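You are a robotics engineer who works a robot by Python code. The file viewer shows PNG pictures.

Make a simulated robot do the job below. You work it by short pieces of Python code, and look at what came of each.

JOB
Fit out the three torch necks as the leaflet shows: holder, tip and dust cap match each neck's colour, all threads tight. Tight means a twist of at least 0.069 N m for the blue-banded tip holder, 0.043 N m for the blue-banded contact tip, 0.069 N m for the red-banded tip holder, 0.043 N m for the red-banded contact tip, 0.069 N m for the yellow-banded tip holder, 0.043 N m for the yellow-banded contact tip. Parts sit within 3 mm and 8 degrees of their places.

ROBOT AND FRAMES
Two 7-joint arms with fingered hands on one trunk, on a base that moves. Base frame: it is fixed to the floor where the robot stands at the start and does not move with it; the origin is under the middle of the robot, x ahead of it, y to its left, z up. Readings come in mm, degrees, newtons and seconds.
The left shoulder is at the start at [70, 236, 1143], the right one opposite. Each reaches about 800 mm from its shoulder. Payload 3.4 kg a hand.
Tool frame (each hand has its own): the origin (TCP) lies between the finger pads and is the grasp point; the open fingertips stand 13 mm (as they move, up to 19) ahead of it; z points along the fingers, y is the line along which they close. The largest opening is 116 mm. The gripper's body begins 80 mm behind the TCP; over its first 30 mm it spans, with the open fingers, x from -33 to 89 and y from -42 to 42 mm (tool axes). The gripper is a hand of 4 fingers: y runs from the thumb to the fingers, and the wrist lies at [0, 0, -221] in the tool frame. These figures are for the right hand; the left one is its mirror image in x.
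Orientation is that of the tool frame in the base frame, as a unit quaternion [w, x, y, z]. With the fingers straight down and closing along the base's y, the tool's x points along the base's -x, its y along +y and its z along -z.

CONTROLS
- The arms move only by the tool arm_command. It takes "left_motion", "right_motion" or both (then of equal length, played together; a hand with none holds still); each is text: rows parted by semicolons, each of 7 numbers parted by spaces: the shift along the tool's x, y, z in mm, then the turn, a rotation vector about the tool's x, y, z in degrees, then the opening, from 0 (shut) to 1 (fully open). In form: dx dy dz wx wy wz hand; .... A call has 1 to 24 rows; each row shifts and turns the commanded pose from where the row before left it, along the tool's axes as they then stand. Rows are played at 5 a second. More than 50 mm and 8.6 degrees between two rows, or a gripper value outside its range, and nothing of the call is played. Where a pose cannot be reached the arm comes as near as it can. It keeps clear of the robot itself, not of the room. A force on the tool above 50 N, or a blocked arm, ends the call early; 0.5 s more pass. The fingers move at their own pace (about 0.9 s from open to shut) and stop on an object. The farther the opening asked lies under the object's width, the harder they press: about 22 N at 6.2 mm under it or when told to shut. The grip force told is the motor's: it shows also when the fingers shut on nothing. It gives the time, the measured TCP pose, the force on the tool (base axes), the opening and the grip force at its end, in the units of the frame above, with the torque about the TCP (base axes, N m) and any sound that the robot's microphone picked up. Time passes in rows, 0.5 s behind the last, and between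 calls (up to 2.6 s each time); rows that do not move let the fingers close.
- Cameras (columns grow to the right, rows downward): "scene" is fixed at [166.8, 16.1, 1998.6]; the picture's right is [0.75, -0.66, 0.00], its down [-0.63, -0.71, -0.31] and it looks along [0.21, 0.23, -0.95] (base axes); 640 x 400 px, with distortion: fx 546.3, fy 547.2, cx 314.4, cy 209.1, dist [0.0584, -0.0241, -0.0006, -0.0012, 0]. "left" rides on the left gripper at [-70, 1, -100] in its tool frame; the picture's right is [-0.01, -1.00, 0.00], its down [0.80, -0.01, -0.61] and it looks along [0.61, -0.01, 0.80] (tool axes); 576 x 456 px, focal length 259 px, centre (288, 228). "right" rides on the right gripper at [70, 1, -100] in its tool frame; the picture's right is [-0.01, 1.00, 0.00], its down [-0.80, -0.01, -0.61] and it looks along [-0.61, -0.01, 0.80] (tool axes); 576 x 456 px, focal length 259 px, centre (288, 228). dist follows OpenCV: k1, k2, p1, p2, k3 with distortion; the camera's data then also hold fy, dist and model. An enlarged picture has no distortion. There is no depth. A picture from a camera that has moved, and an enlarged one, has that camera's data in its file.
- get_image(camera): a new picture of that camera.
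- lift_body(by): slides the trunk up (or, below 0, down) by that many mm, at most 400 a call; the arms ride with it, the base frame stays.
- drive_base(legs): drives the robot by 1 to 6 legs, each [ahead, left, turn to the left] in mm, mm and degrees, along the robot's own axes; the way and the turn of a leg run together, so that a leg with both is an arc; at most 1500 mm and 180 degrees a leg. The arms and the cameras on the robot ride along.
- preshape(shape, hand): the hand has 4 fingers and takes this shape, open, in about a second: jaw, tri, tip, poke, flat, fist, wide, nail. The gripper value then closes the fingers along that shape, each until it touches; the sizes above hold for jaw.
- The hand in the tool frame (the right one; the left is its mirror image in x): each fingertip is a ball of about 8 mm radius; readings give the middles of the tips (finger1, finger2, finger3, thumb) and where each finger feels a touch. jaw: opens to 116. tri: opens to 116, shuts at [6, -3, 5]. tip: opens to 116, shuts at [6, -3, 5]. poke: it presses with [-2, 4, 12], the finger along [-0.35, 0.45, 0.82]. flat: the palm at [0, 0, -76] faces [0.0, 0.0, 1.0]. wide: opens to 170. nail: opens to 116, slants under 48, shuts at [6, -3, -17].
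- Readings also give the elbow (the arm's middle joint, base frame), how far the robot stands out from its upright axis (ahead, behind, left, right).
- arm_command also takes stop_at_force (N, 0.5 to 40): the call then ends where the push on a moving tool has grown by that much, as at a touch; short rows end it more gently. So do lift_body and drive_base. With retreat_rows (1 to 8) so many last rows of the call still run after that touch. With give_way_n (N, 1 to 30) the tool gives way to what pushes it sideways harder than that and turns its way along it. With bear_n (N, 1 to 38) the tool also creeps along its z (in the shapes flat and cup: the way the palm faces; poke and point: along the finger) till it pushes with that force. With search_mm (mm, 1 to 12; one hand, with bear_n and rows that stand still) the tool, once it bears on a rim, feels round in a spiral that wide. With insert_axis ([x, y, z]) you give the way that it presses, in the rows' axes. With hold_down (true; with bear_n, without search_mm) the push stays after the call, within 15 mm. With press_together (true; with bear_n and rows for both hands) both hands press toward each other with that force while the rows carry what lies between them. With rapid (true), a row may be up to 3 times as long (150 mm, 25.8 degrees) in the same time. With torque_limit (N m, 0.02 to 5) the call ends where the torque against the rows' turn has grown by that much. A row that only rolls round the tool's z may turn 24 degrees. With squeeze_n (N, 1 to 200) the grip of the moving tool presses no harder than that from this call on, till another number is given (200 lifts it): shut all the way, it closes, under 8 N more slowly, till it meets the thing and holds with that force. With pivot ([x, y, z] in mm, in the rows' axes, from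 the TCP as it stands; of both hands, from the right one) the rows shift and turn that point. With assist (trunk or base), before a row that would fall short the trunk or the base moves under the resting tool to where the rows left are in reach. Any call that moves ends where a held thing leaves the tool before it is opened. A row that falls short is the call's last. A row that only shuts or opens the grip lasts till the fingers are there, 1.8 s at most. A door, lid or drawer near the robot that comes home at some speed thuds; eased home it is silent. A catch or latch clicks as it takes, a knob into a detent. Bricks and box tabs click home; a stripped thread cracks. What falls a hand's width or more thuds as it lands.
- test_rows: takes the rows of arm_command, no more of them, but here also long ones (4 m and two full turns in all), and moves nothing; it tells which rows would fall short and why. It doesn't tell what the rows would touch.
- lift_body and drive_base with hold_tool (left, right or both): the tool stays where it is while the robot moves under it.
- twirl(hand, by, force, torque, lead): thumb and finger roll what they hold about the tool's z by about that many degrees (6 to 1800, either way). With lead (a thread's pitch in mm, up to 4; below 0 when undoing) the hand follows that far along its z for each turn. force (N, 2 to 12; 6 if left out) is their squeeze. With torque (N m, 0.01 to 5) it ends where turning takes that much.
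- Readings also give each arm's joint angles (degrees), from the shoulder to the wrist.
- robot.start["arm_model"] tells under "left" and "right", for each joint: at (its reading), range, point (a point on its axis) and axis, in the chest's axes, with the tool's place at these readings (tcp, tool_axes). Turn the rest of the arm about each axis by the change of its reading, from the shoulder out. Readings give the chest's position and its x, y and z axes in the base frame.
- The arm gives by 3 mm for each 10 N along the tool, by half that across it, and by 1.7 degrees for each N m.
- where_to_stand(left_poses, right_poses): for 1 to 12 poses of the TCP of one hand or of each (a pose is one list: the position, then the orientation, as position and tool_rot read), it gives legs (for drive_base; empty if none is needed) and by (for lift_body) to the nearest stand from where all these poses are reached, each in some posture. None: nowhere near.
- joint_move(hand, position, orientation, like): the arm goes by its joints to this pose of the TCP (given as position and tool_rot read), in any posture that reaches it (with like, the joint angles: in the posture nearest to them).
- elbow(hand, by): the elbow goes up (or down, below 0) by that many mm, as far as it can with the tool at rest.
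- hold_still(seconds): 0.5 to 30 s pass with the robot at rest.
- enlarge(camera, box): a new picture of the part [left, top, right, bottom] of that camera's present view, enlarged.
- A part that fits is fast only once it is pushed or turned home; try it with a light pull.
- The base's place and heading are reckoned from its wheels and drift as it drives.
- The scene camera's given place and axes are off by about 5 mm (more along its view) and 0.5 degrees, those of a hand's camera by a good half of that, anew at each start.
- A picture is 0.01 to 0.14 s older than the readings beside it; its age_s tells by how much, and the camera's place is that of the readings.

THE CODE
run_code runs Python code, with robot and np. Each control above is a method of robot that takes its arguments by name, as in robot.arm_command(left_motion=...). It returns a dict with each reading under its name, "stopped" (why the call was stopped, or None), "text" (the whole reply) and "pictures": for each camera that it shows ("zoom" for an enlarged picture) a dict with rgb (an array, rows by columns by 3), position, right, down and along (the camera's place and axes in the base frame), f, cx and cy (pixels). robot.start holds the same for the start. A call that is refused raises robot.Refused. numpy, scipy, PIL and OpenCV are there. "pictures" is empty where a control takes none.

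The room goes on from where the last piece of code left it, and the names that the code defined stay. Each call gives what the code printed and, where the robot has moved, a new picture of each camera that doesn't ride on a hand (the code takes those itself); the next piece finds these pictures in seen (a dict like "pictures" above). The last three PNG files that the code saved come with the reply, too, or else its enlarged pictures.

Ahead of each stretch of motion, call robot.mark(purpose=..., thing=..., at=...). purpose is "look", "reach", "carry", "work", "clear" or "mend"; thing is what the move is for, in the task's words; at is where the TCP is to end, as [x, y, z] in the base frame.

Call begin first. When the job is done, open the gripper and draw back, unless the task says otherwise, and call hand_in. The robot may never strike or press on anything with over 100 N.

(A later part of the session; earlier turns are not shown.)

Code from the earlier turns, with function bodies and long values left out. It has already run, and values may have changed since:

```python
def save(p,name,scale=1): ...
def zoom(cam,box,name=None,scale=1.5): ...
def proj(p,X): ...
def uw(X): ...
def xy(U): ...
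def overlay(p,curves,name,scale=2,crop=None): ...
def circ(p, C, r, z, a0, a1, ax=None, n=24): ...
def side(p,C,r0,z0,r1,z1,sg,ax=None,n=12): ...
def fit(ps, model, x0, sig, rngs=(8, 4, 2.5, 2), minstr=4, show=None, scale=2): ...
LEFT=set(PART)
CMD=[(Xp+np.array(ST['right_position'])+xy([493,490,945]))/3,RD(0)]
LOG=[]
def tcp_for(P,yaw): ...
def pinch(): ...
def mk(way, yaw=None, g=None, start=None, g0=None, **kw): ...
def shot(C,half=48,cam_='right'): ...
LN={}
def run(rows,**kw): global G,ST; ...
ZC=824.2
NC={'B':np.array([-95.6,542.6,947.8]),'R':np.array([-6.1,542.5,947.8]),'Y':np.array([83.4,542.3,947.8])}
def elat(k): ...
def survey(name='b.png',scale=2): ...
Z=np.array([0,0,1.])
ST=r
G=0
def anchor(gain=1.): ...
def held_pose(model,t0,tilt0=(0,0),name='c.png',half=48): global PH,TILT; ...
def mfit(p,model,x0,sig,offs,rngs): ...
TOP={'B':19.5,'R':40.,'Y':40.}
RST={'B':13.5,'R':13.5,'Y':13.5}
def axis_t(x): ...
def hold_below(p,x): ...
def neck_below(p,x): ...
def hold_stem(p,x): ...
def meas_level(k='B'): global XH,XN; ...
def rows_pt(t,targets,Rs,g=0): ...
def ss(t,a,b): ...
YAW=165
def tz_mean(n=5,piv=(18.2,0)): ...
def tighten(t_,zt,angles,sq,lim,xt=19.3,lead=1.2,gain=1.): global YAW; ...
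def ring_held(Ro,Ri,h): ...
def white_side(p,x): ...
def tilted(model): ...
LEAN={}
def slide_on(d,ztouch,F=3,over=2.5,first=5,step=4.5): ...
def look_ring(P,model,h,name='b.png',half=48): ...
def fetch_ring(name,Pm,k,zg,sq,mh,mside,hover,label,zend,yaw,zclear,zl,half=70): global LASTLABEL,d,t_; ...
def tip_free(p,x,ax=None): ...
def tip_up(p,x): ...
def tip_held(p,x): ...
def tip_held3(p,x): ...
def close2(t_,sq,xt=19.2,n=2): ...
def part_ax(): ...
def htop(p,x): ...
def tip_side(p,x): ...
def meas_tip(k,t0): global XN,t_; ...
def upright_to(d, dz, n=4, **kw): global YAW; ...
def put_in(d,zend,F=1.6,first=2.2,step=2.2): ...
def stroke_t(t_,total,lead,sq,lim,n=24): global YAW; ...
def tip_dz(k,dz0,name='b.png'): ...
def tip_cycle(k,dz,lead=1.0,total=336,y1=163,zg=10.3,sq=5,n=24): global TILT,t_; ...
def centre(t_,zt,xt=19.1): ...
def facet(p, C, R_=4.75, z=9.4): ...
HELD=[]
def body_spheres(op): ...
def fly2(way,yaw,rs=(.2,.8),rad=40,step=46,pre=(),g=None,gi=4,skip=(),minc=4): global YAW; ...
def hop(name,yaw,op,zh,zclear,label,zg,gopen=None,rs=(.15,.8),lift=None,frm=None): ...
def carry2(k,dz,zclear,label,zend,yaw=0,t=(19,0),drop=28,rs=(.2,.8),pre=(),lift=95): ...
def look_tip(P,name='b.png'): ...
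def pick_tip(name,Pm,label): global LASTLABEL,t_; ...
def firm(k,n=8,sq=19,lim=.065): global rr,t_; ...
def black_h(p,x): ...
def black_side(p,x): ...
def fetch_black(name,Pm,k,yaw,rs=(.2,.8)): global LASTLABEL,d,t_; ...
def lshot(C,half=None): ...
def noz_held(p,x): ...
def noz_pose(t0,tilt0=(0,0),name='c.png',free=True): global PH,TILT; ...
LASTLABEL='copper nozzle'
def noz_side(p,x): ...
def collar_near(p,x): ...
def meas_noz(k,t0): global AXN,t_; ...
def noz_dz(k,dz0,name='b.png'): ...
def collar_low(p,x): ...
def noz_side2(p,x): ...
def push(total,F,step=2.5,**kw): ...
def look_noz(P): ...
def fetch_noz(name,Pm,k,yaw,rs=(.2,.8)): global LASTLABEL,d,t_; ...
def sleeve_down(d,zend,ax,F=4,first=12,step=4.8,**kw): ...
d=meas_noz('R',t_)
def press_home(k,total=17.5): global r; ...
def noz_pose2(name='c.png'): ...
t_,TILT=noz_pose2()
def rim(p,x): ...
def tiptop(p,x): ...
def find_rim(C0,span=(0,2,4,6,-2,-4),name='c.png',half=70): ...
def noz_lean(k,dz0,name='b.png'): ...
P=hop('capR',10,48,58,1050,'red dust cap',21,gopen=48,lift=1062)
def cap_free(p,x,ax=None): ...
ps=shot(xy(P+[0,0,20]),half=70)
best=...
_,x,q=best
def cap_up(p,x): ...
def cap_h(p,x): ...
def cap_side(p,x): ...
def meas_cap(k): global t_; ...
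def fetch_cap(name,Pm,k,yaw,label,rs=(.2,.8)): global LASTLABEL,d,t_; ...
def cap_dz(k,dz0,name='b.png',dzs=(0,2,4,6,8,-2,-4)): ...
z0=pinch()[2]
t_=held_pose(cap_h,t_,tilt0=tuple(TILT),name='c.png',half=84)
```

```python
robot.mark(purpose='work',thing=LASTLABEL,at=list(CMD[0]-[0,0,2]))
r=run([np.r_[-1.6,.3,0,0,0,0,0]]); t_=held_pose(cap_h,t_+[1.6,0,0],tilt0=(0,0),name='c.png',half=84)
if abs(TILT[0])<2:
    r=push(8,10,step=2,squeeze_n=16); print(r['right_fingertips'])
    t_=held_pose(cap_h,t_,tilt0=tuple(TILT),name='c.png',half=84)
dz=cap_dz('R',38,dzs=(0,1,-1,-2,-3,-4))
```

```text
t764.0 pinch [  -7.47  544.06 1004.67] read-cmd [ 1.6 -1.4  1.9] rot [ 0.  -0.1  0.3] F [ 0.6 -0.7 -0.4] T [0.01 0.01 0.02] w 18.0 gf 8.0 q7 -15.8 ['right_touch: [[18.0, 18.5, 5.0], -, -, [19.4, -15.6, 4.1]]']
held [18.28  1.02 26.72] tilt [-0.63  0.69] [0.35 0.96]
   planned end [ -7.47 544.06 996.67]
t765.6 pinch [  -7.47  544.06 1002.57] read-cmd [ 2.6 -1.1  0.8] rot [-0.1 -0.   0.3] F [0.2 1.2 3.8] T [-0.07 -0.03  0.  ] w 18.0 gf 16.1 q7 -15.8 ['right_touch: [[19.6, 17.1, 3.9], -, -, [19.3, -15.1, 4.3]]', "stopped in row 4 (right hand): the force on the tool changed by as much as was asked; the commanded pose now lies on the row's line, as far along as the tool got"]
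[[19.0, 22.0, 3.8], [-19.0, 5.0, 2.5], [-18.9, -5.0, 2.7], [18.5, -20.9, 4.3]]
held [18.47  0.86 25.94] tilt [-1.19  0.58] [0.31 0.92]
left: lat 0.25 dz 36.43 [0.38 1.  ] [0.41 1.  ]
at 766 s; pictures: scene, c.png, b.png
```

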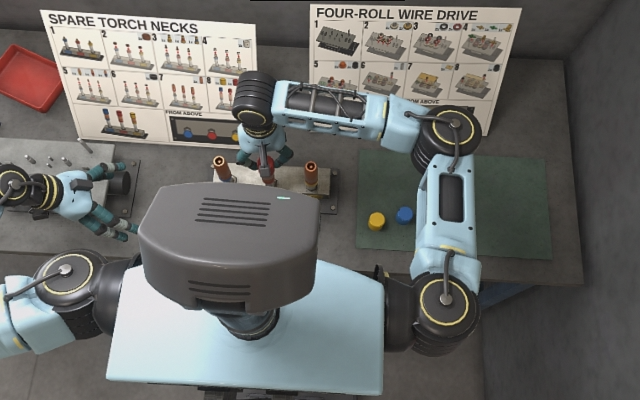

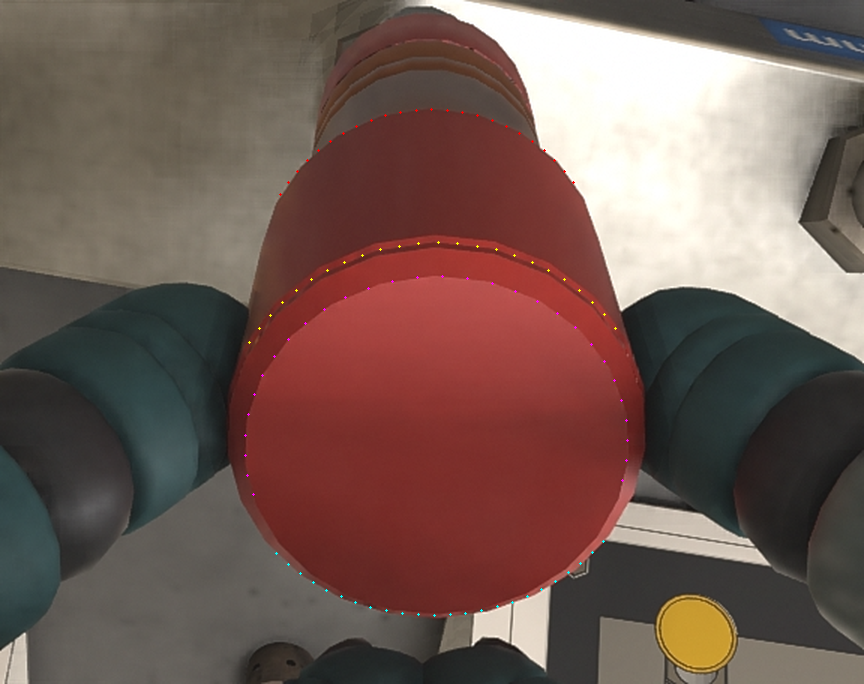

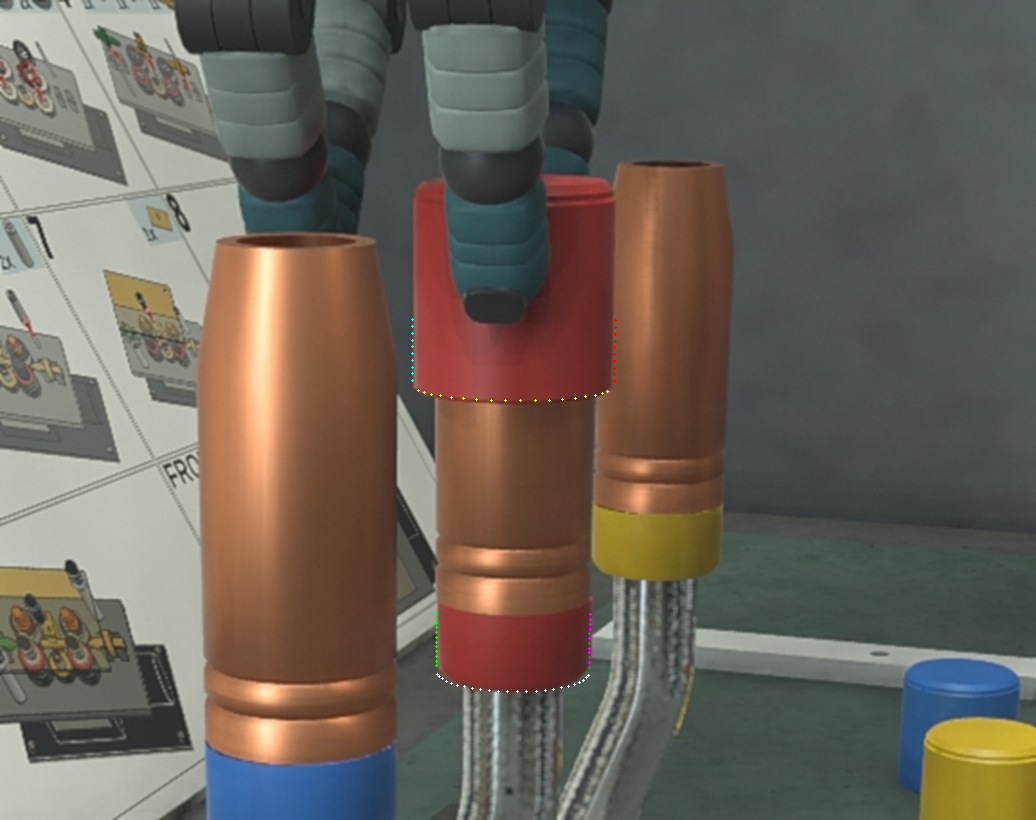

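```python
def top_height(k,model,z0,name):
    pl=lshot(LN[k][:3]+[0,0,32],half={'B':78,'R':58,'Y':47}[k])
    xl,ql=fit(pl,collar_low,LN[k][:3],[1,1,1.5],rngs=(12,8,6,4,2.5,2)); xl=xl+[0,0,.6]
    xs,qs=mfit(pl,model,xl[:3]+[0,0,z0]+elat(k)*LEAN[k]*z0,[.6,.6,2],[np.array([0,0,z_]) for z_ in (0,1,-1,2,-2)],(5,4,2.5,2))
    overlay(pl,[proj(pl,c_) for c_ in model(pl,xs)],name,1.8); print(k,'top at %.2f'%(xs-xl)[2],ql,qs); return (xs-xl)[2]
m_noz=lambda p,x:[circ(p,x[:3],10.3,0,-80,80),circ(p,x[:3],10.3,0,100,260),side(p,x[:3],13.2,-15,10.5,-1,1),side(p,x[:3],13.2,-15,10.5,-1,-1)]
m_cap=lambda p,x:[circ(p,x[:3],15.05,0,100,260),circ(p,x[:3],16.85,-1.8,-80,80),side(p,x[:3],16.8,-12,16.8,-3,1),side(p,x[:3],16.8,-12,16.8,-3,-1)]
top_height('B',m_noz,69,'a.png'); top_height('Y',m_noz,69,'c.png'); top_height('R',m_cap,70,'b.png')
z=zoom('scene',[85,98,165,148],None); save(z,'c.png',1.6)
```

```text
B top at 67.55 [0.2 1. ] [0.38 1.  ]
Y top at 67.97 [0.3 1. ] [0.15 0.86]
R top at 69.92 [0.37 1.  ] [0.6  0.76]
at 766 s; pictures: a.png, b.png, c.png
```

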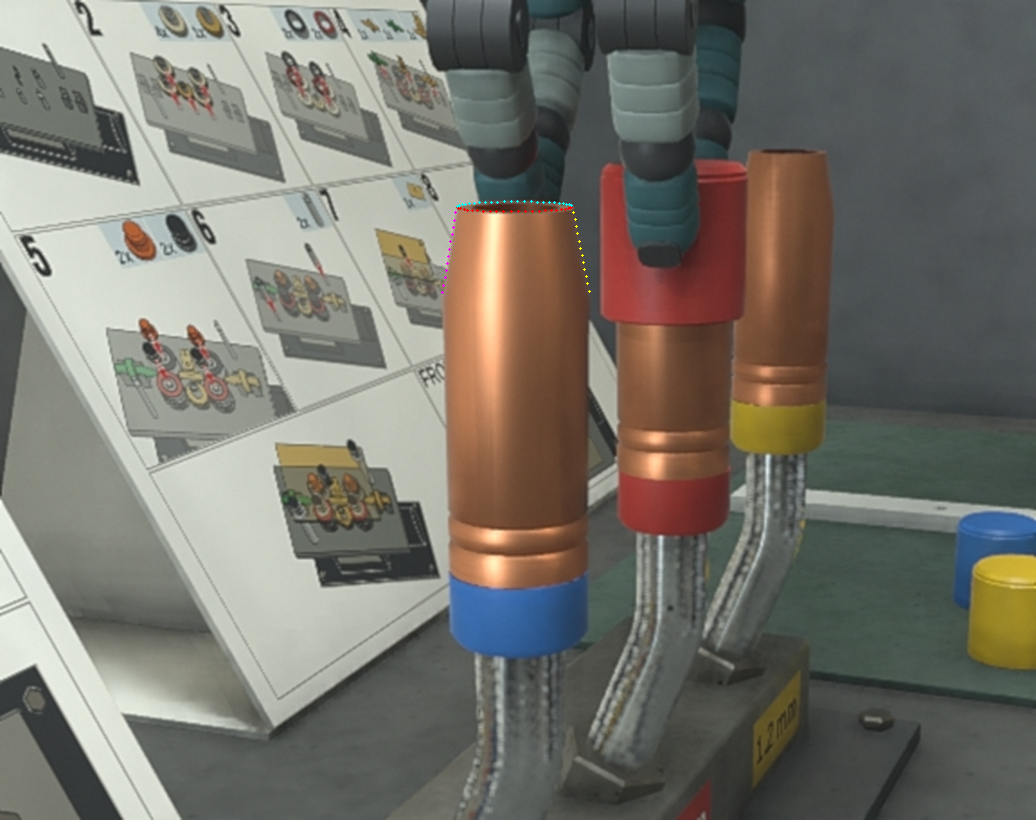

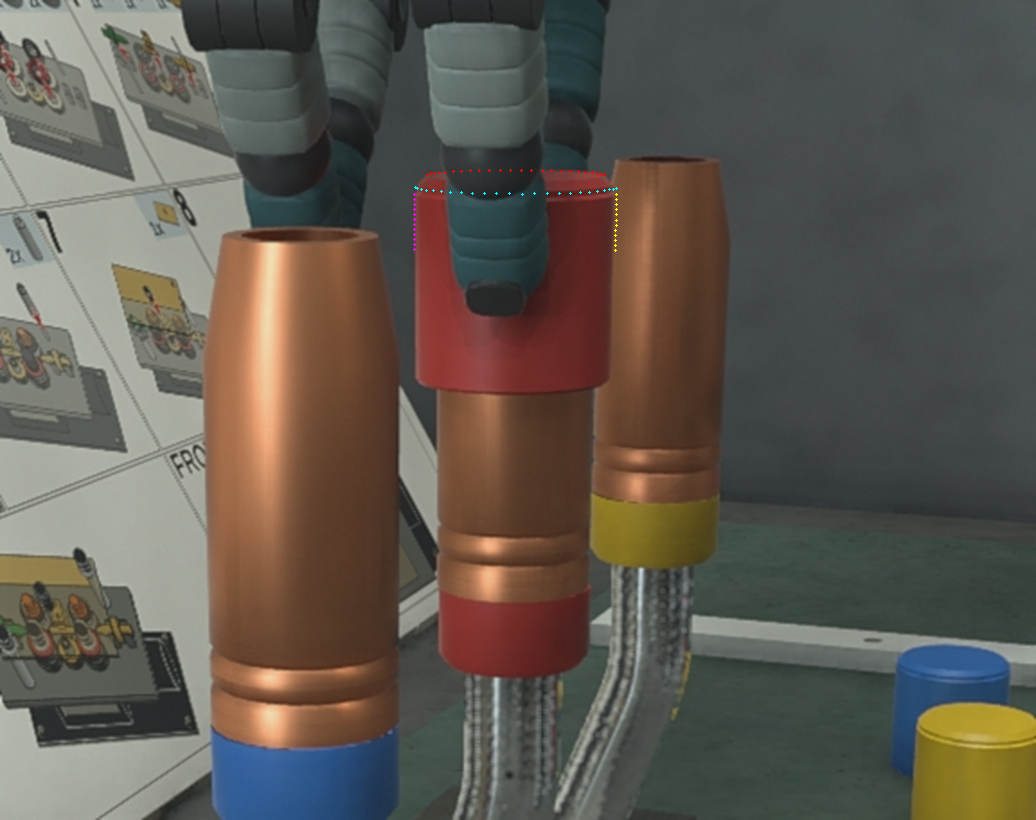

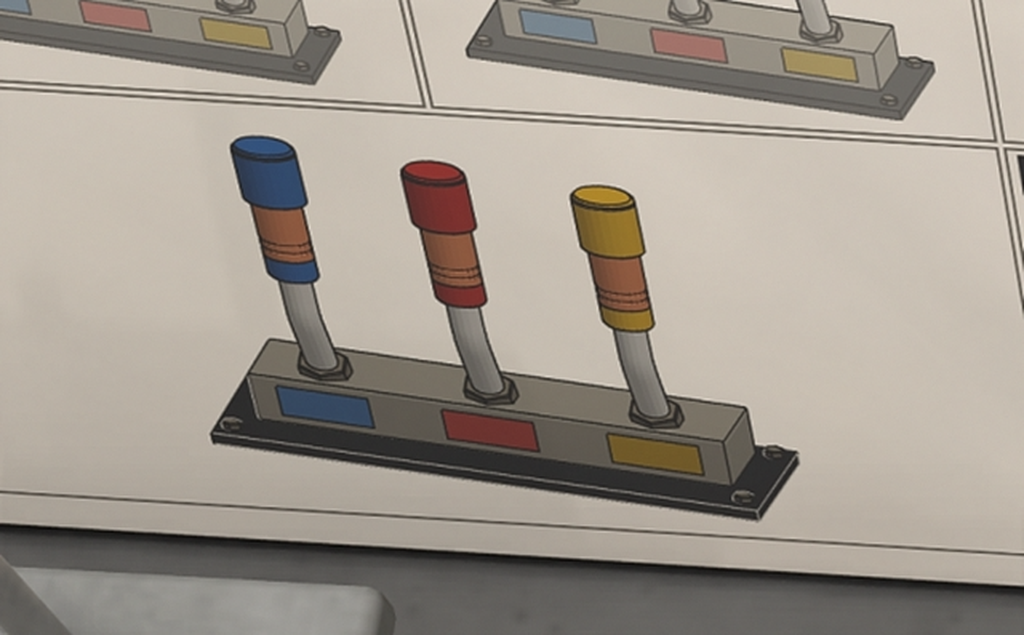

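```python
p=robot.get_image(camera='scene')['pictures']['scene']
from PIL import Image
Image.fromarray(p['rgb']).resize((1280,800),Image.LANCZOS).save('a.png')
import glob,os
print(sorted([(os.path.getmtime(f),f) for f in glob.glob('*.png')]))
print(ST['text'])
```

```text
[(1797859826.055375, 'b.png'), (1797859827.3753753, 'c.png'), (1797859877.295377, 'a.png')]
t: 765.6
left_position: [125.8, 516.7, 1000.7]
left_tool_rot: [0.06, 0.932, -0.2, 0.295]
left_force: [-0.3, 0.8, -0.1]
left_ft_torque: [0.0, 0.01, -0.03]
left_grip_width: 115.8
left_gripper_force: 0.0
left_shape: jaw
left_fingertips: [[-18.9, 66.0, 5.2], [18.8, 65.8, 5.6], [19.1, -66.0, 5.5], [-19.4, -66.2, 5.5]]
left_joint angles: [69.2, 119.1, -93.5, 136.6, -63.9, 49.1, 20.8]
left_elbow: [-232.8, 418.1, 1301.4]
right_position: [391.4, 402.9, 1008.6]
right_tool_rot: [0.002, -0.464, 0.886, 0.008]
right_force: [1.0, 0.7, 3.8]
right_ft_torque: [-0.07, 0.03, 0.0]
right_grip_width: 18.0
right_gripper_force: 16.1
right_shape: tip
right_fingertips: [[19.0, 22.0, 3.8], [-19.0, 5.0, 2.5], [-18.9, -5.0, 2.7], [18.5, -20.9, 4.3]]
right_touch: [[19.6, 17.1, 3.9], -, -, [19.3, -15.1, 4.3]]
right_joint angles: [80.3, 11.7, -86.4, 97.1, 80.3, -91.9, -15.8]
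right_elbow: [564.8, 145.9, 1221.4]
right joints allow a turn about the tool's z of: [190.0, -150.0]
trunk travel left (down, up): [-773.0, 167.0]
robot x, y, heading: [134.7, 92.6, 44.7]
stands out: [436.0, 263.0, 550.0, 314.0]
chest position: [137.1, 95.6, 1264.7]
chest axes: [[0.7105, 0.7037, -0.0015], [-0.7037, 0.7105, -0.0014], [0.0001, 0.0021, 1.0]]
stopped in row 4 (right hand): the force on the tool changed by as much as was asked; the commanded pose now lies on the row's line, as far along as the tool got
at 766 s; pictures: a.png
```

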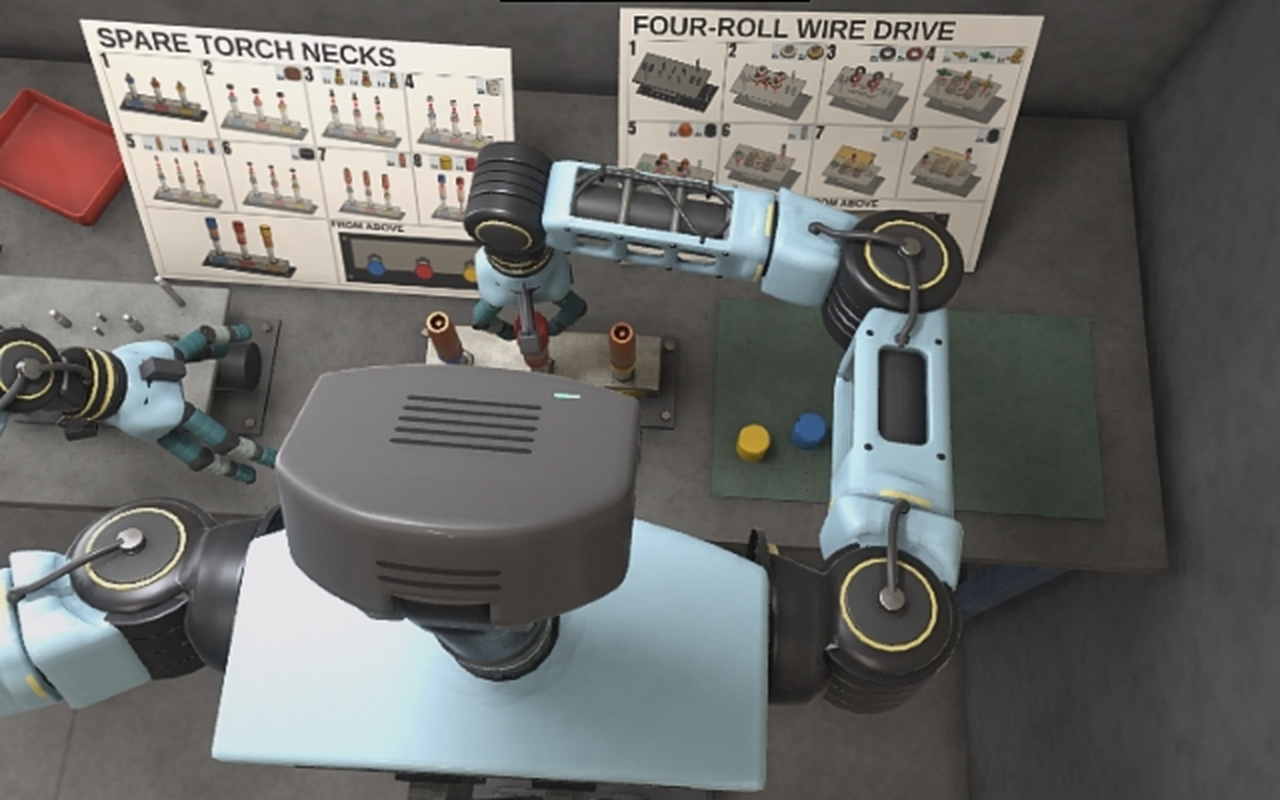

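```python
robot.mark(purpose='work',thing='red dust cap',at=list(CMD[0]+[0,0,4]))
print(pinch())
r=run([np.r_[CMD[1].T@[0,0,2.2],0,0,0,G/116] for i in range(2)],stop_at_force=7,squeeze_n=16)
print(r['text'])
cap_dz('R',38,dzs=(0,1,2,3,-1,-2))
```

```text
[  -7.47  544.06 1002.57]
t766.6 pinch [  -7.47  544.06 1006.97] read-cmd [ 2.  -0.5 -0.7] rot [-0.1 -0.   0.3] F [-1.2 -0.6 -0.6] T [-0.01 -0.02  0.  ] w 18.0 gf 16.0 q7 -15.6 ['right_touch: [[19.3, 16.4, 4.0], -, -, [19.4, -16.1, 3.8]]']
t: 766.6
left_position: [125.8, 516.8, 1000.8]
left_tool_rot: [0.06, 0.932, -0.2, 0.295]
left_force: [1.0, -0.2, -0.1]
left_ft_torque: [0.04, 0.0, 0.01]
left_grip_width: 115.8
left_gripper_force: 0.0
left_shape: jaw
left_fingertips: [[-18.9, 66.0, 5.2], [18.8, 65.8, 5.6], [19.1, -66.0, 5.5], [-19.4, -66.2, 5.5]]
left_joint angles: [69.2, 119.2, -93.5, 136.6, -63.9, 49.1, 20.8]
left_elbow: [-232.8, 418.1, 1301.4]
right_position: [391.4, 403.7, 1011.5]
right_tool_rot: [0.002, -0.464, 0.886, 0.008]
right_force: [-1.3, 0.4, -0.6]
right_ft_torque: [-0.02, -0.01, 0.0]
right_grip_width: 18.0
right_gripper_force: 16.0
right_shape: tip
right_fingertips: [[19.0, 22.0, 3.8], [-19.0, 5.0, 2.5], [-18.9, -5.0, 2.7], [18.5, -20.9, 4.3]]
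right_touch: [[19.3, 16.4, 4.0], -, -, [19.4, -16.1, 3.8]]
right_joint angles: [80.6, 11.8, -86.1, 97.4, 80.5, -92.2, -15.6]
right_elbow: [561.0, 145.1, 1222.1]
right joints allow a turn about the tool's z of: [190.0, -150.0]
trunk travel left (down, up): [-773.0, 167.0]
robot x, y, heading: [134.6, 92.6, 44.7]
stands out: [436.0, 263.0, 550.0, 314.0]
chest position: [137.2, 95.8, 1264.8]
chest axes: [[0.7105, 0.7037, -0.0017], [-0.7037, 0.7105, -0.0015], [0.0002, 0.0023, 1.0]]
left: lat 0.51 dz 39.21 [0.34 1.  ] [0.62 1.  ]
at 767 s; pictures: scene, b.png
```

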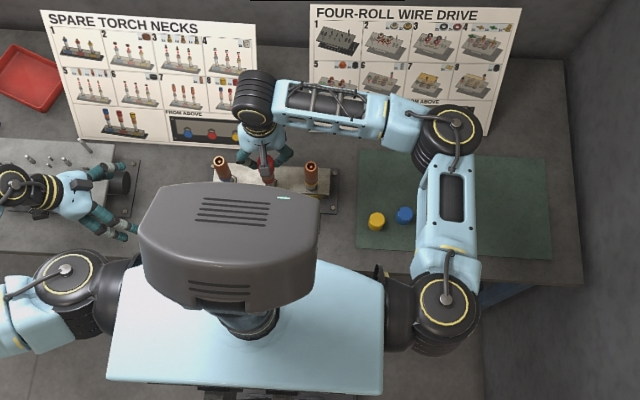

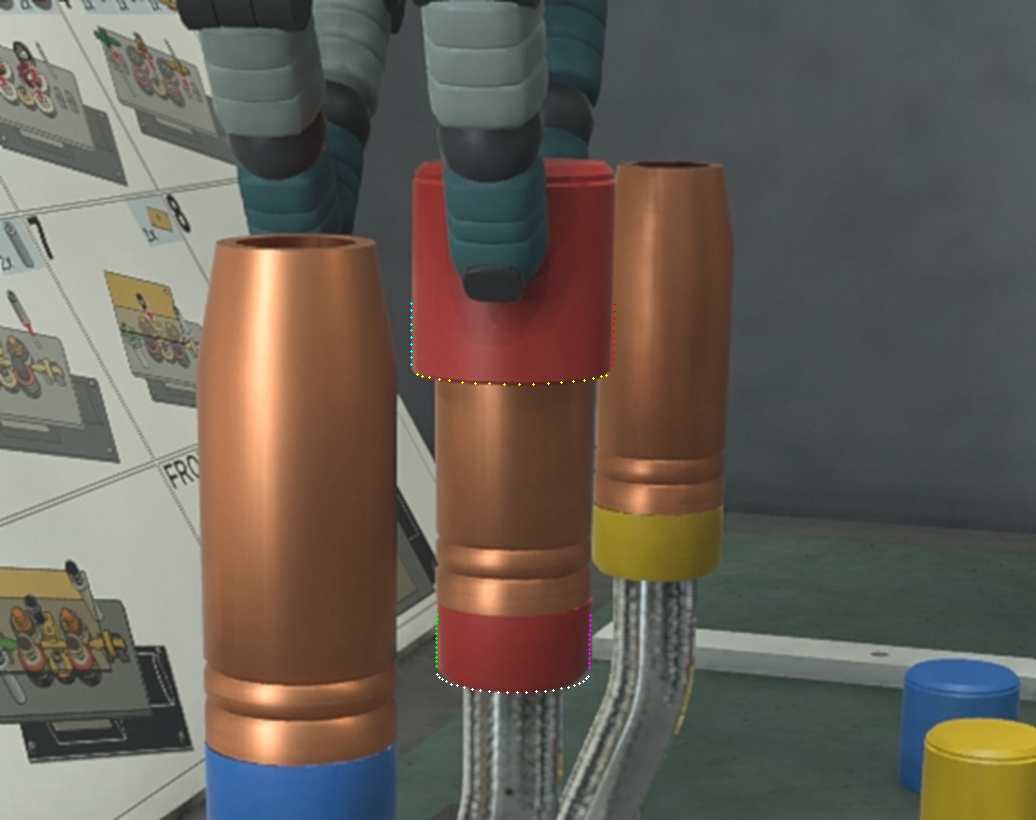

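```python
for i,r_ in enumerate(LOG):
    if r_['t']>640:
        tx=r_['text']; extra=[l for l in tx.split('\n') if 'sound' in l or 'heard' in l or 'click' in l or 'snap' in l]
        if extra or r_['stopped']:
            print(i,r_['t'],uw(np.array(r_['right_position'])).round(1),r_['right_force'],r_['right_gripper_force'],extra,(r_['stopped'] or '')[:60])
```

```text
186 660.1 [ -5.3 560.9 998.7] [-0.1, 0.8, 1.9] 6.7 [] stopped in row 8 (right hand): the force on the tool changed
191 673.3 [ 77.6 561.1 997.1] [-0.8, -0.8, 1.3] 7.2 [] stopped in row 8 (right hand): the force on the tool changed
197 687.2 [ -97.7  560.  1006.9] [0.0, 0.1, -3.4] 11.7 [] stopped in row 15 (right hand): the force on the tool change
198 688.9 [-98.2 560.2 997. ] [1.2, 0.5, 9.3] 21.7 ['heard: snap'] 
206 710.3 [  -8.6  560.2 1006.7] [-0.5, 0.3, -4.8] 7.7 [] stopped in row 14 (right hand): the force on the tool change
214 725.5 [  -6.   559.  1027.6] [0.7, -0.3, -0.3] 17.4 [] stopped in row 5 (right hand): the force on the tool changed
216 728.5 [  -6.6  561.7 1023.5] [-0.3, -1.1, 2.7] 18.2 ['heard: snap'] stopped in row 6 (right hand): the force on the tool changed
221 745.2 [  81.6  559.5 1007.7] [-0.8, 0.0, -3.4] 10.1 [] stopped in row 14 (right hand): the force on the tool change
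222 746.9 [ 83.2 560.7 997.1] [0.0, -1.0, 12.1] 22.2 ['heard: snap'] 
230 765.6 [  -8.1  561.7 1008.6] [1.0, 0.7, 3.8] 16.1 [] stopped in row 4 (right hand): the force on the tool changed
at 767 s; pictures: none, as the robot has not moved
```

```python
robot.mark(purpose='work',thing='red dust cap',at=list(CMD[0]+[0,0,-5]))
r=push(11,17,step=2.2,squeeze_n=22)
print([l for l in r['text'].split('\n') if 'heard' in l or 'stopp' in l], r['right_force'])
cap_dz('R',37,dzs=(0,1,-1,-2,-3,-4))
```

```text
t767.9 pinch [ -7.47 544.06 995.97] read-cmd [ 2.8 -0.3  6.2] rot [-0.2  0.1  0.4] F [ 1.6  1.3 13.6] T [-0.24 -0.06  0.04] w 18.3 gf 22.3 q7 -15.9 ['right_touch: [[19.5, 17.5, 3.5], -, -, [18.6, -14.9, 4.3]]']
[] [2.1, -0.2, 13.6]
left: lat -0.07 dz 36.27 [0.41 1.  ] [0.46 1.  ]
at 768 s; pictures: scene, b.png
```

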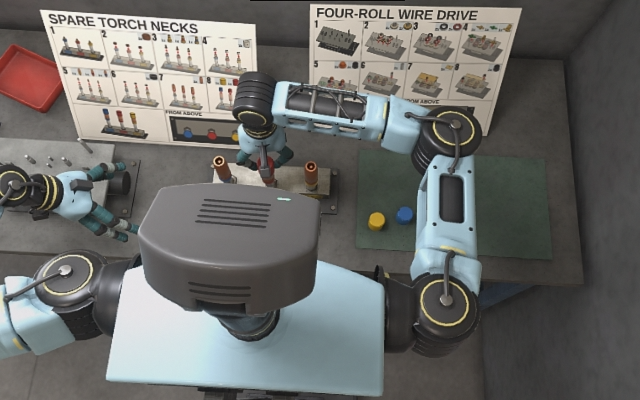

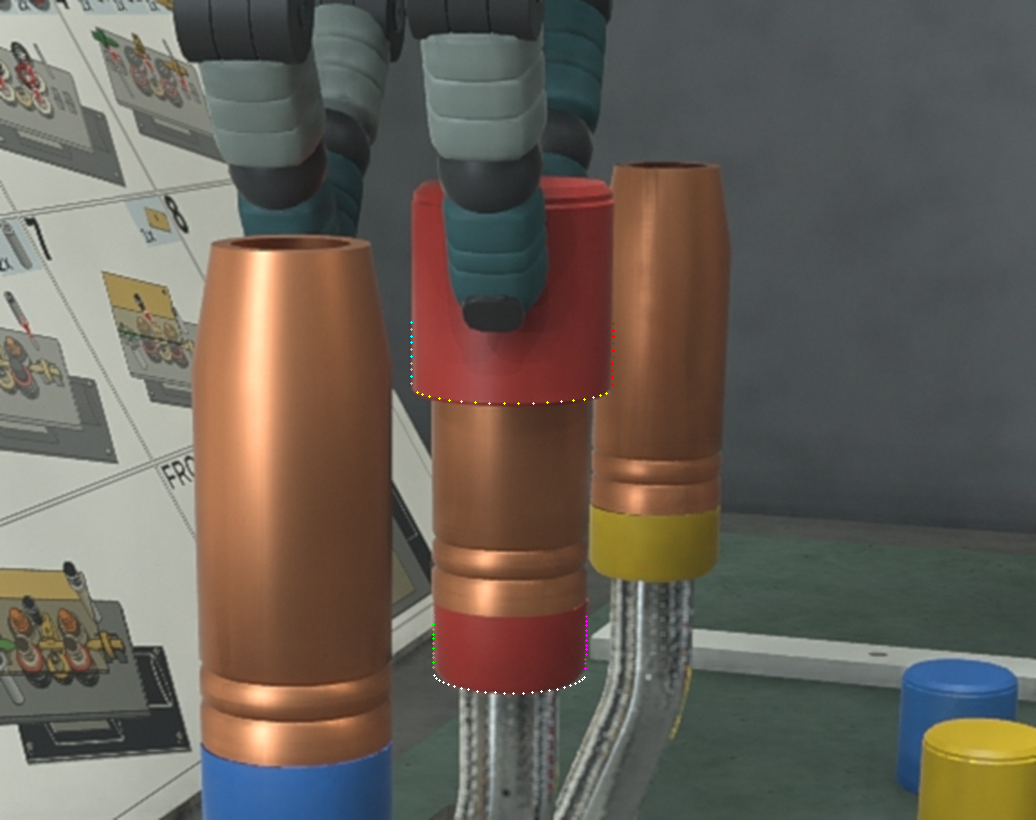

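```python
TOP['R']=70; RST['R']=17
robot.mark(purpose='clear',thing='red dust cap',at=list(tcp_for(pinch()+[0,0,55],YAW)))
r=run([np.r_[CMD[1].T@[0,0,5],0,0,0,48/116],np.r_[np.zeros(6),48/116]])
print(r['right_grip_width'],r['right_fingertips'])
P=hop('capY',65,48,58,1055,'yellow dust cap',22,gopen=None,lift=1066,frm='R')
anchor(); survey('a.png')
ps=shot(xy(P+[0,0,20]),half=70)
offs=[np.array([a_,b_,0.]) for a_ in (0,3,-3) for b_ in (0,3,-3)]
x,q=mfit(ps,cap_up,xy(P),[3,3,1.2],offs,(14,8,4,2.5,2)); print(uw(x),q,P)
overlay(ps,[proj(ps,c_) for c_ in cap_up(ps,x)],'c.png',1.5)
```

```text
t768.8 pinch [  -7.47  544.06 1000.97] read-cmd [ 1.9 -0.8 -0.1] rot [ 0.  -0.1  0.3] F [-0.1  0.  -0.1] T [-0.01 -0.01  0.01] w 49.0 gf 0.0 q7 -15.6 []
49.0 [[19.3, 36.6, 5.2], [-18.5, 26.9, 5.5], [-19.5, -27.5, 5.3], [19.1, -35.1, 5.3]]
   clearance (26.3, 'neckY') rows 11
t772.1 pinch [229.85 489.51 882.2 ] read-cmd [ 3.4 -0.9  0.2] rot [0.1 0.1 0.1] F [-1.   0.8 -0.4] T [-0.07  0.01  0.01] w 48.0 gf 0.0 q7 -84.0 []
[230.8  489.64 824.54] [0.33 0.88] [229.85 489.51 824.2 ]
at 772 s; pictures: scene, a.png, c.png
```

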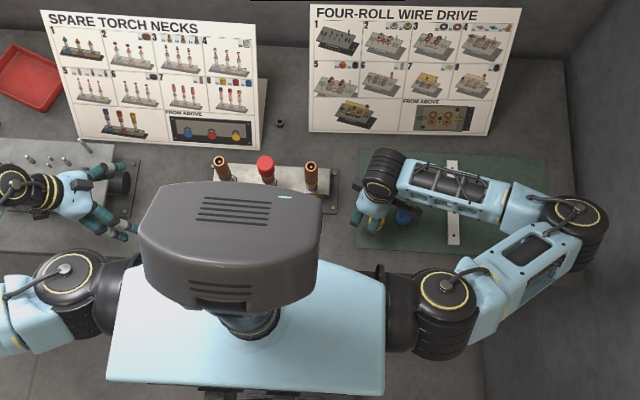

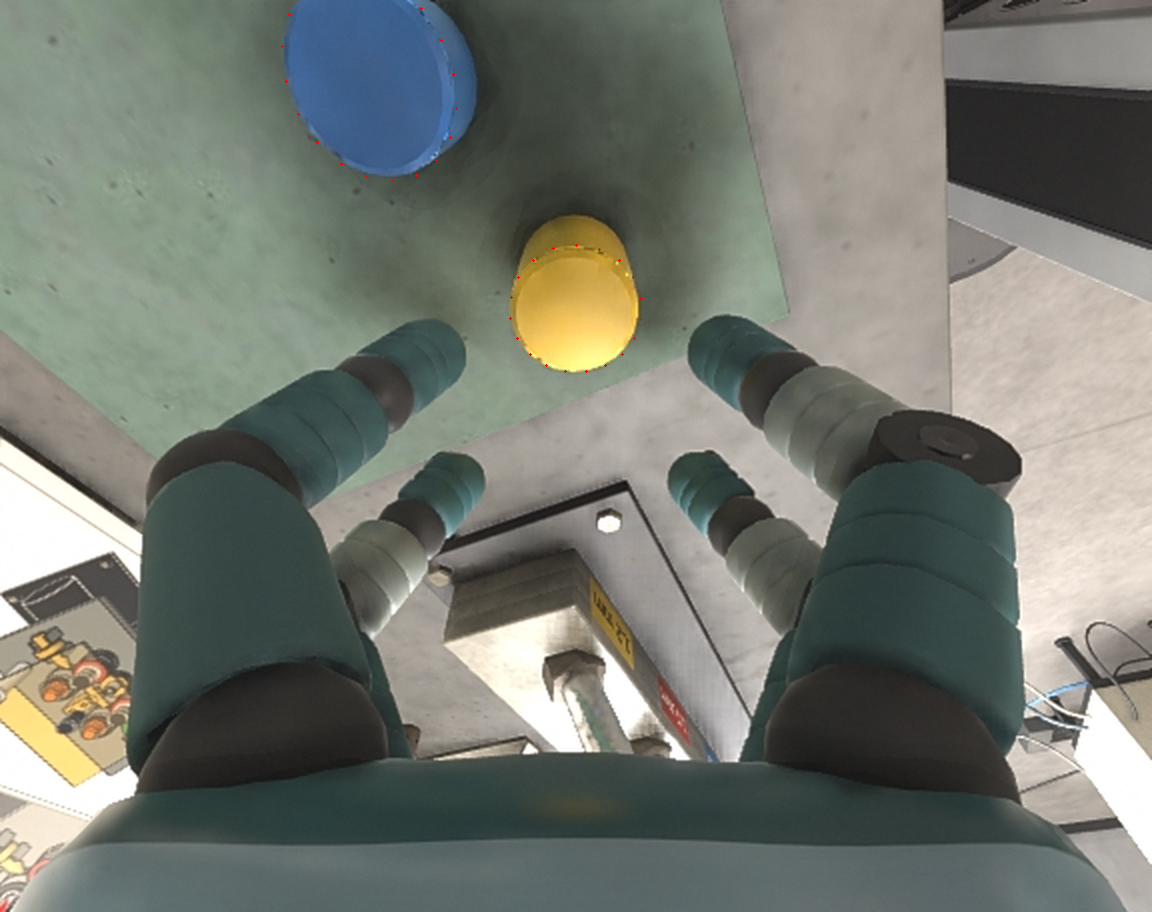

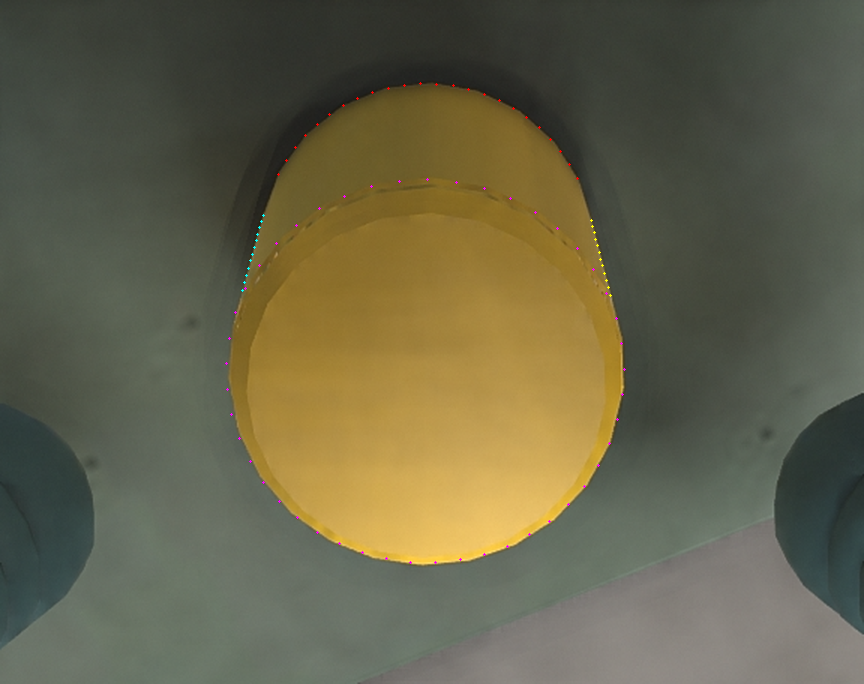

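```python
Pm=uw(x); Pm[2]=ZC+.2
fetch_cap('capY',Pm,'Y',10,'yellow dust cap')
print(d,t_,TILT)
```

```text
t775.3 pinch [230.96 490.   846.4 ] read-cmd [-2.   0.5  1.6] rot [-0.1  0.1 -0. ] F [ 0.1  1.1 -0.6] T [ 0.   -0.01  0.  ] w 21.6 gf 6.2 q7 -83.6 ['right_mean force: [-0.04, 0.08, -0.08]']
   tips [[19.3, 24.8, 5.7], [-18.4, 7.4, 5.3], [-19.3, -7.1, 5.3], [18.0, -24.6, 4.3]]
held [19.37 -0.39 27.44] tilt [-1.37  0.04] [0.32 0.7 ]
   clearance (45.8, 'capB') rows 10
t778.7 pinch [  84.03  541.81 1043.74] read-cmd [-0.3 -0.2 -0.7] rot [-0.2 -0.3 -0.2] F [0.1 0.1 0.3] T [0.03 0.01 0.04] w 20.2 gf 8.2 q7 -19.0 ['right_touch: [[17.8, 16.3, 4.1], -, -, [19.6, -17.2, 4.1]]']
held [19.14 -0.66 26.67] tilt [-0.43 -0.45] [0.3  0.92]
right d [ 1.07 -0.36 74.14] [0.53 0.96] lat -0.63 | left lat -0.77 dz 74.98 [0.17 1.  ] [0.36 1.  ] | fused [ 1.1  -0.49 74.98]
[ 1.1  -0.49 74.98] [19.14 -0.66 26.67] [-0.43 -0.45]
at 779 s; pictures: scene, c.png, a.png, b.png
```

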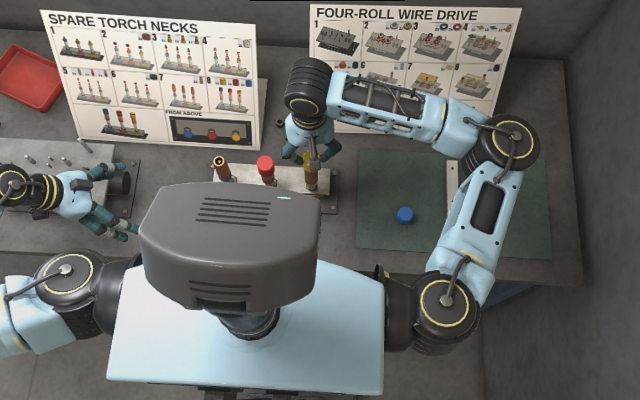

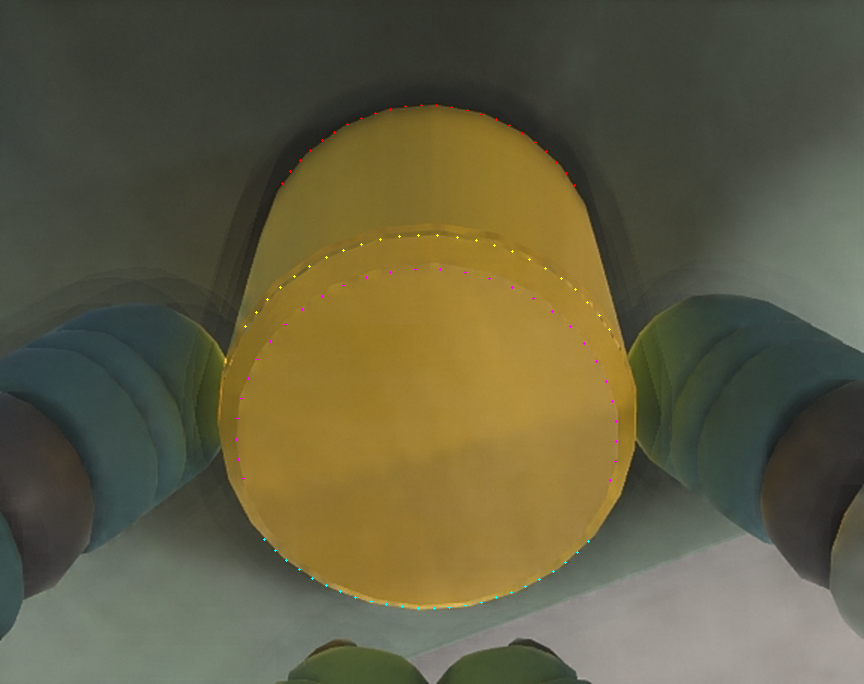

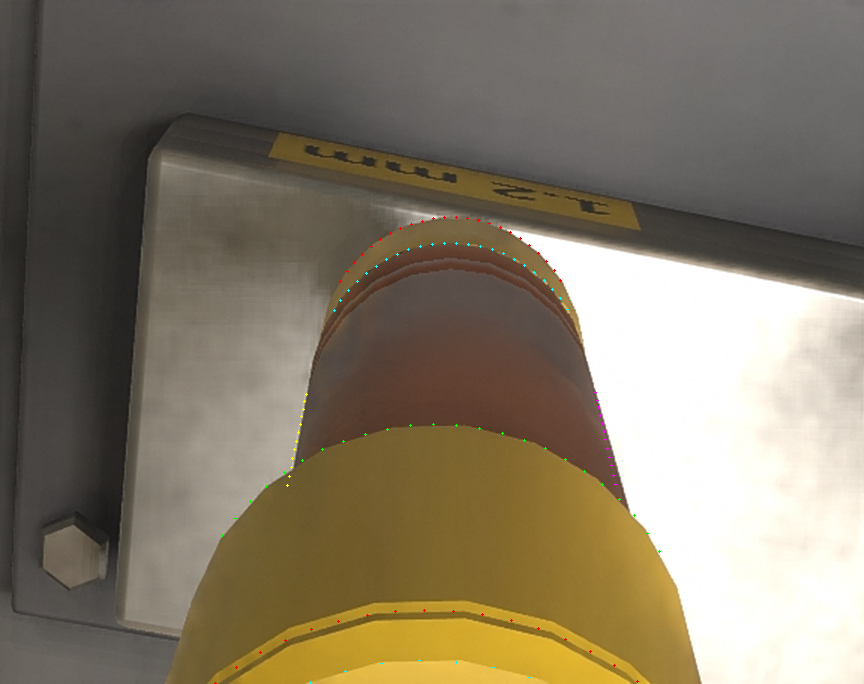

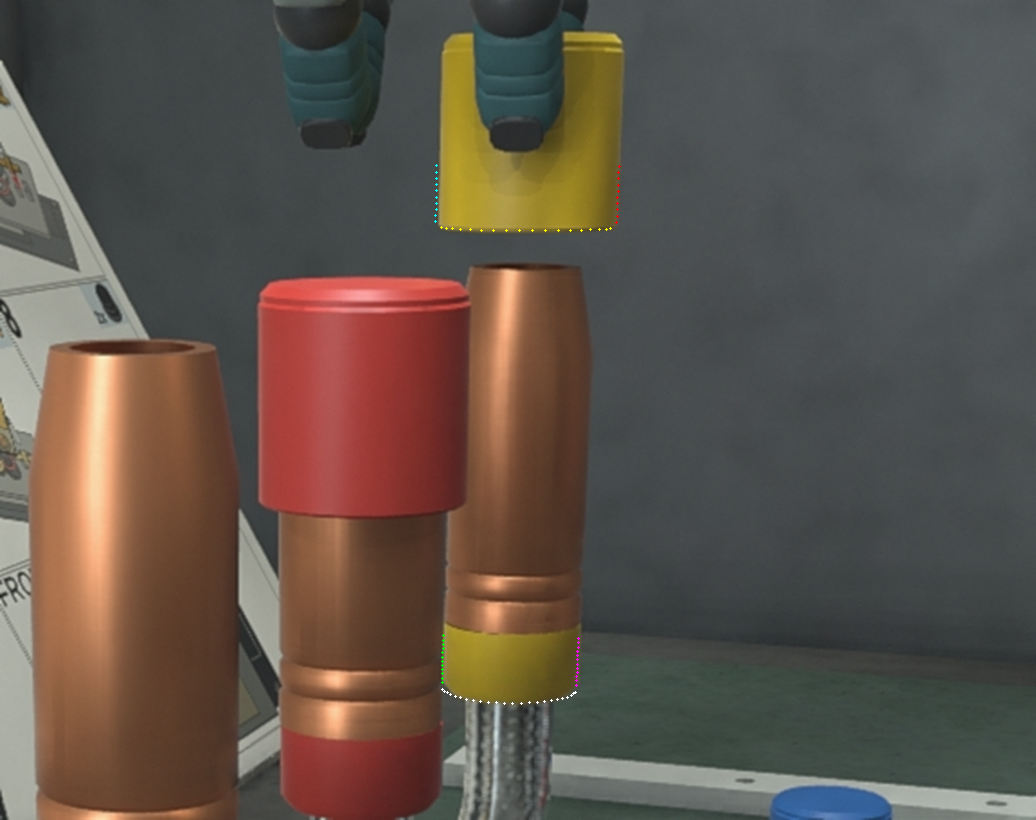

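```python
robot.mark(purpose='carry',thing='yellow dust cap',at=list(CMD[0]-[0,0,d[2]-36.3]))
r=sleeve_down(d-np.array([0,.5,0]),33.5,part_ax(),first=7,F=5)
print([l for l in r['text'].split('\n') if 'heard' in l or 'stopp' in l], r['right_force'])
t_=held_pose(cap_h,t_,tilt0=tuple(TILT),half=84)
cap_dz('Y',38,dzs=(0,1,-1,-2,-3,2,4))
```

```text
planned end [  82.79  542.61 1002.25]
t781.5 pinch [  82.79  542.61 1003.97] read-cmd [-0.8  0.3  0.8] rot [-0.4 -0.  -0.2] F [-0.4 -0.4  3.1] T [-0.05 -0.01  0.  ] w 20.5 gf 7.8 q7 -19.6 ['right_touch: [[18.2, 15.9, 3.9], -, -, [19.3, -16.5, 4.0]]', "stopped in row 9 (right hand): the force on the tool changed by as much as was asked; the commanded pose now lies on the row's line, as far along as the tool got"]
["stopped in row 9 (right hand): the force on the tool changed by as much as was asked; the commanded pose now lies on the row's line, as far along as the tool got"] [-0.6, 0.0, 3.1]
held [20.62 -0.76 26.01] tilt [-4.07 -0.34] [0.38 0.92]
left: lat -0.14 dz 37.45 [0.36 1.  ] [0.6  0.61]
at 781 s; pictures: scene, c.png, b.png
```

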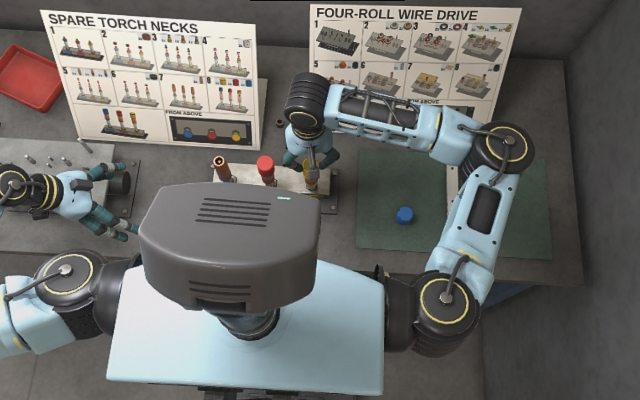

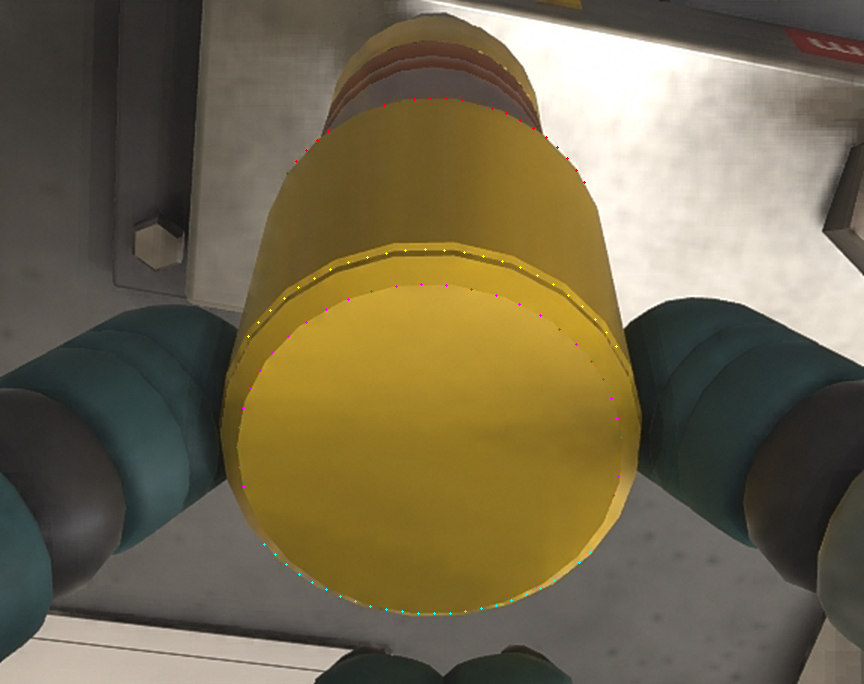

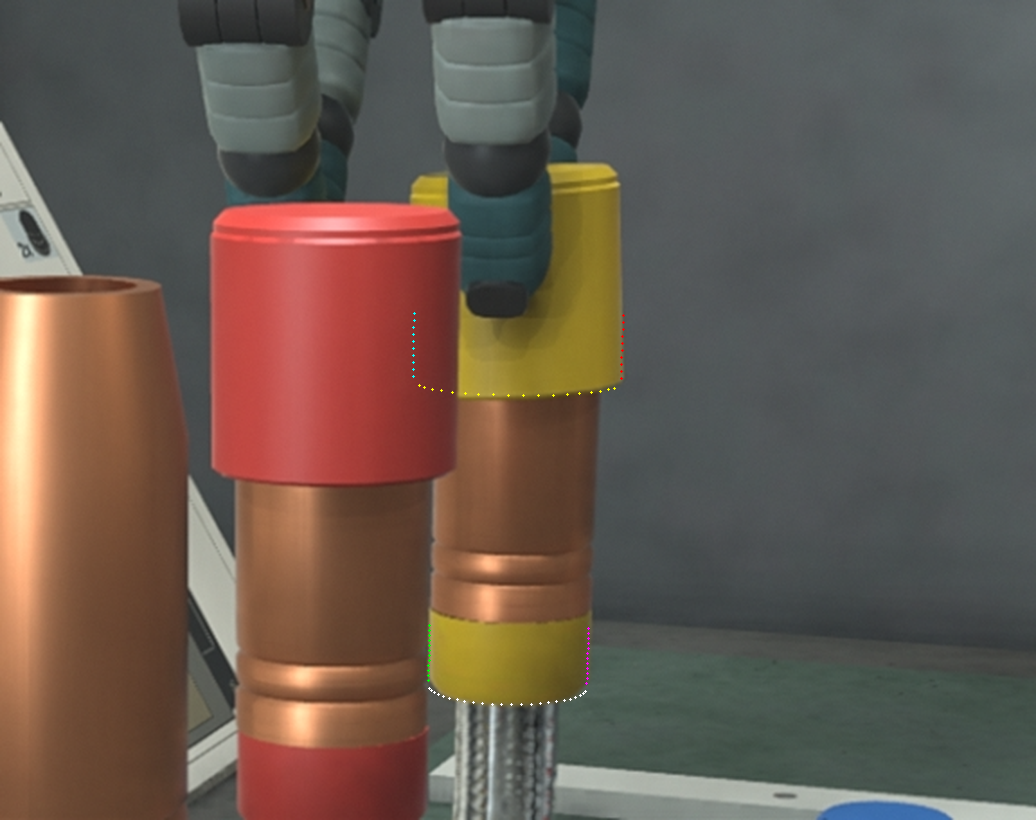

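```python
robot.mark(purpose='work',thing='yellow dust cap',at=list(CMD[0]+CMD[1][:,0]*1.7-[0,0,1]))
rows=[np.r_[1.7,0,-.4,0,0,0,0]]+[np.r_[CMD[1].T@[0,0,-2.],0,0,0,0] for i in range(3)]
r=run(rows,stop_at_force=8,squeeze_n=16)
print([l for l in r['text'].split('\n') if 'heard' in l or 'stopp' in l], r['right_force'])
t_=held_pose(cap_h,t_,tilt0=(-1,0),half=84)
cap_dz('Y',37,dzs=(0,1,-1,-2,-3,2))
```

```text
planned end [ 83.08 540.93 998.36]
t783.0 pinch [  83.08  540.93 1003.07] read-cmd [-0.1  0.7  0.8] rot [-0.4 -0.  -0.2] F [-0.3  1.1  3.4] T [-0.07  0.03 -0.02] w 20.6 gf 16.2 q7 -19.5 ['right_touch: [[18.1, 15.7, 3.6], -, -, [18.9, -17.3, 3.3]]', "stopped in row 4 (right hand): the force on the tool changed by as much as was asked; the commanded pose now lies on the row's line, as far along as the tool got"]
["stopped in row 4 (right hand): the force on the tool changed by as much as was asked; the commanded pose now lies on the row's line, as far along as the tool got"] [0.6, 1.0, 3.4]
held [19.03 -0.55 25.49] tilt [-0.02  0.64] [0.31 0.97]
left: lat 0.03 dz 36.37 [0.24 1.  ] [0.15 0.61]
at 783 s; pictures: scene, c.png, b.png
```

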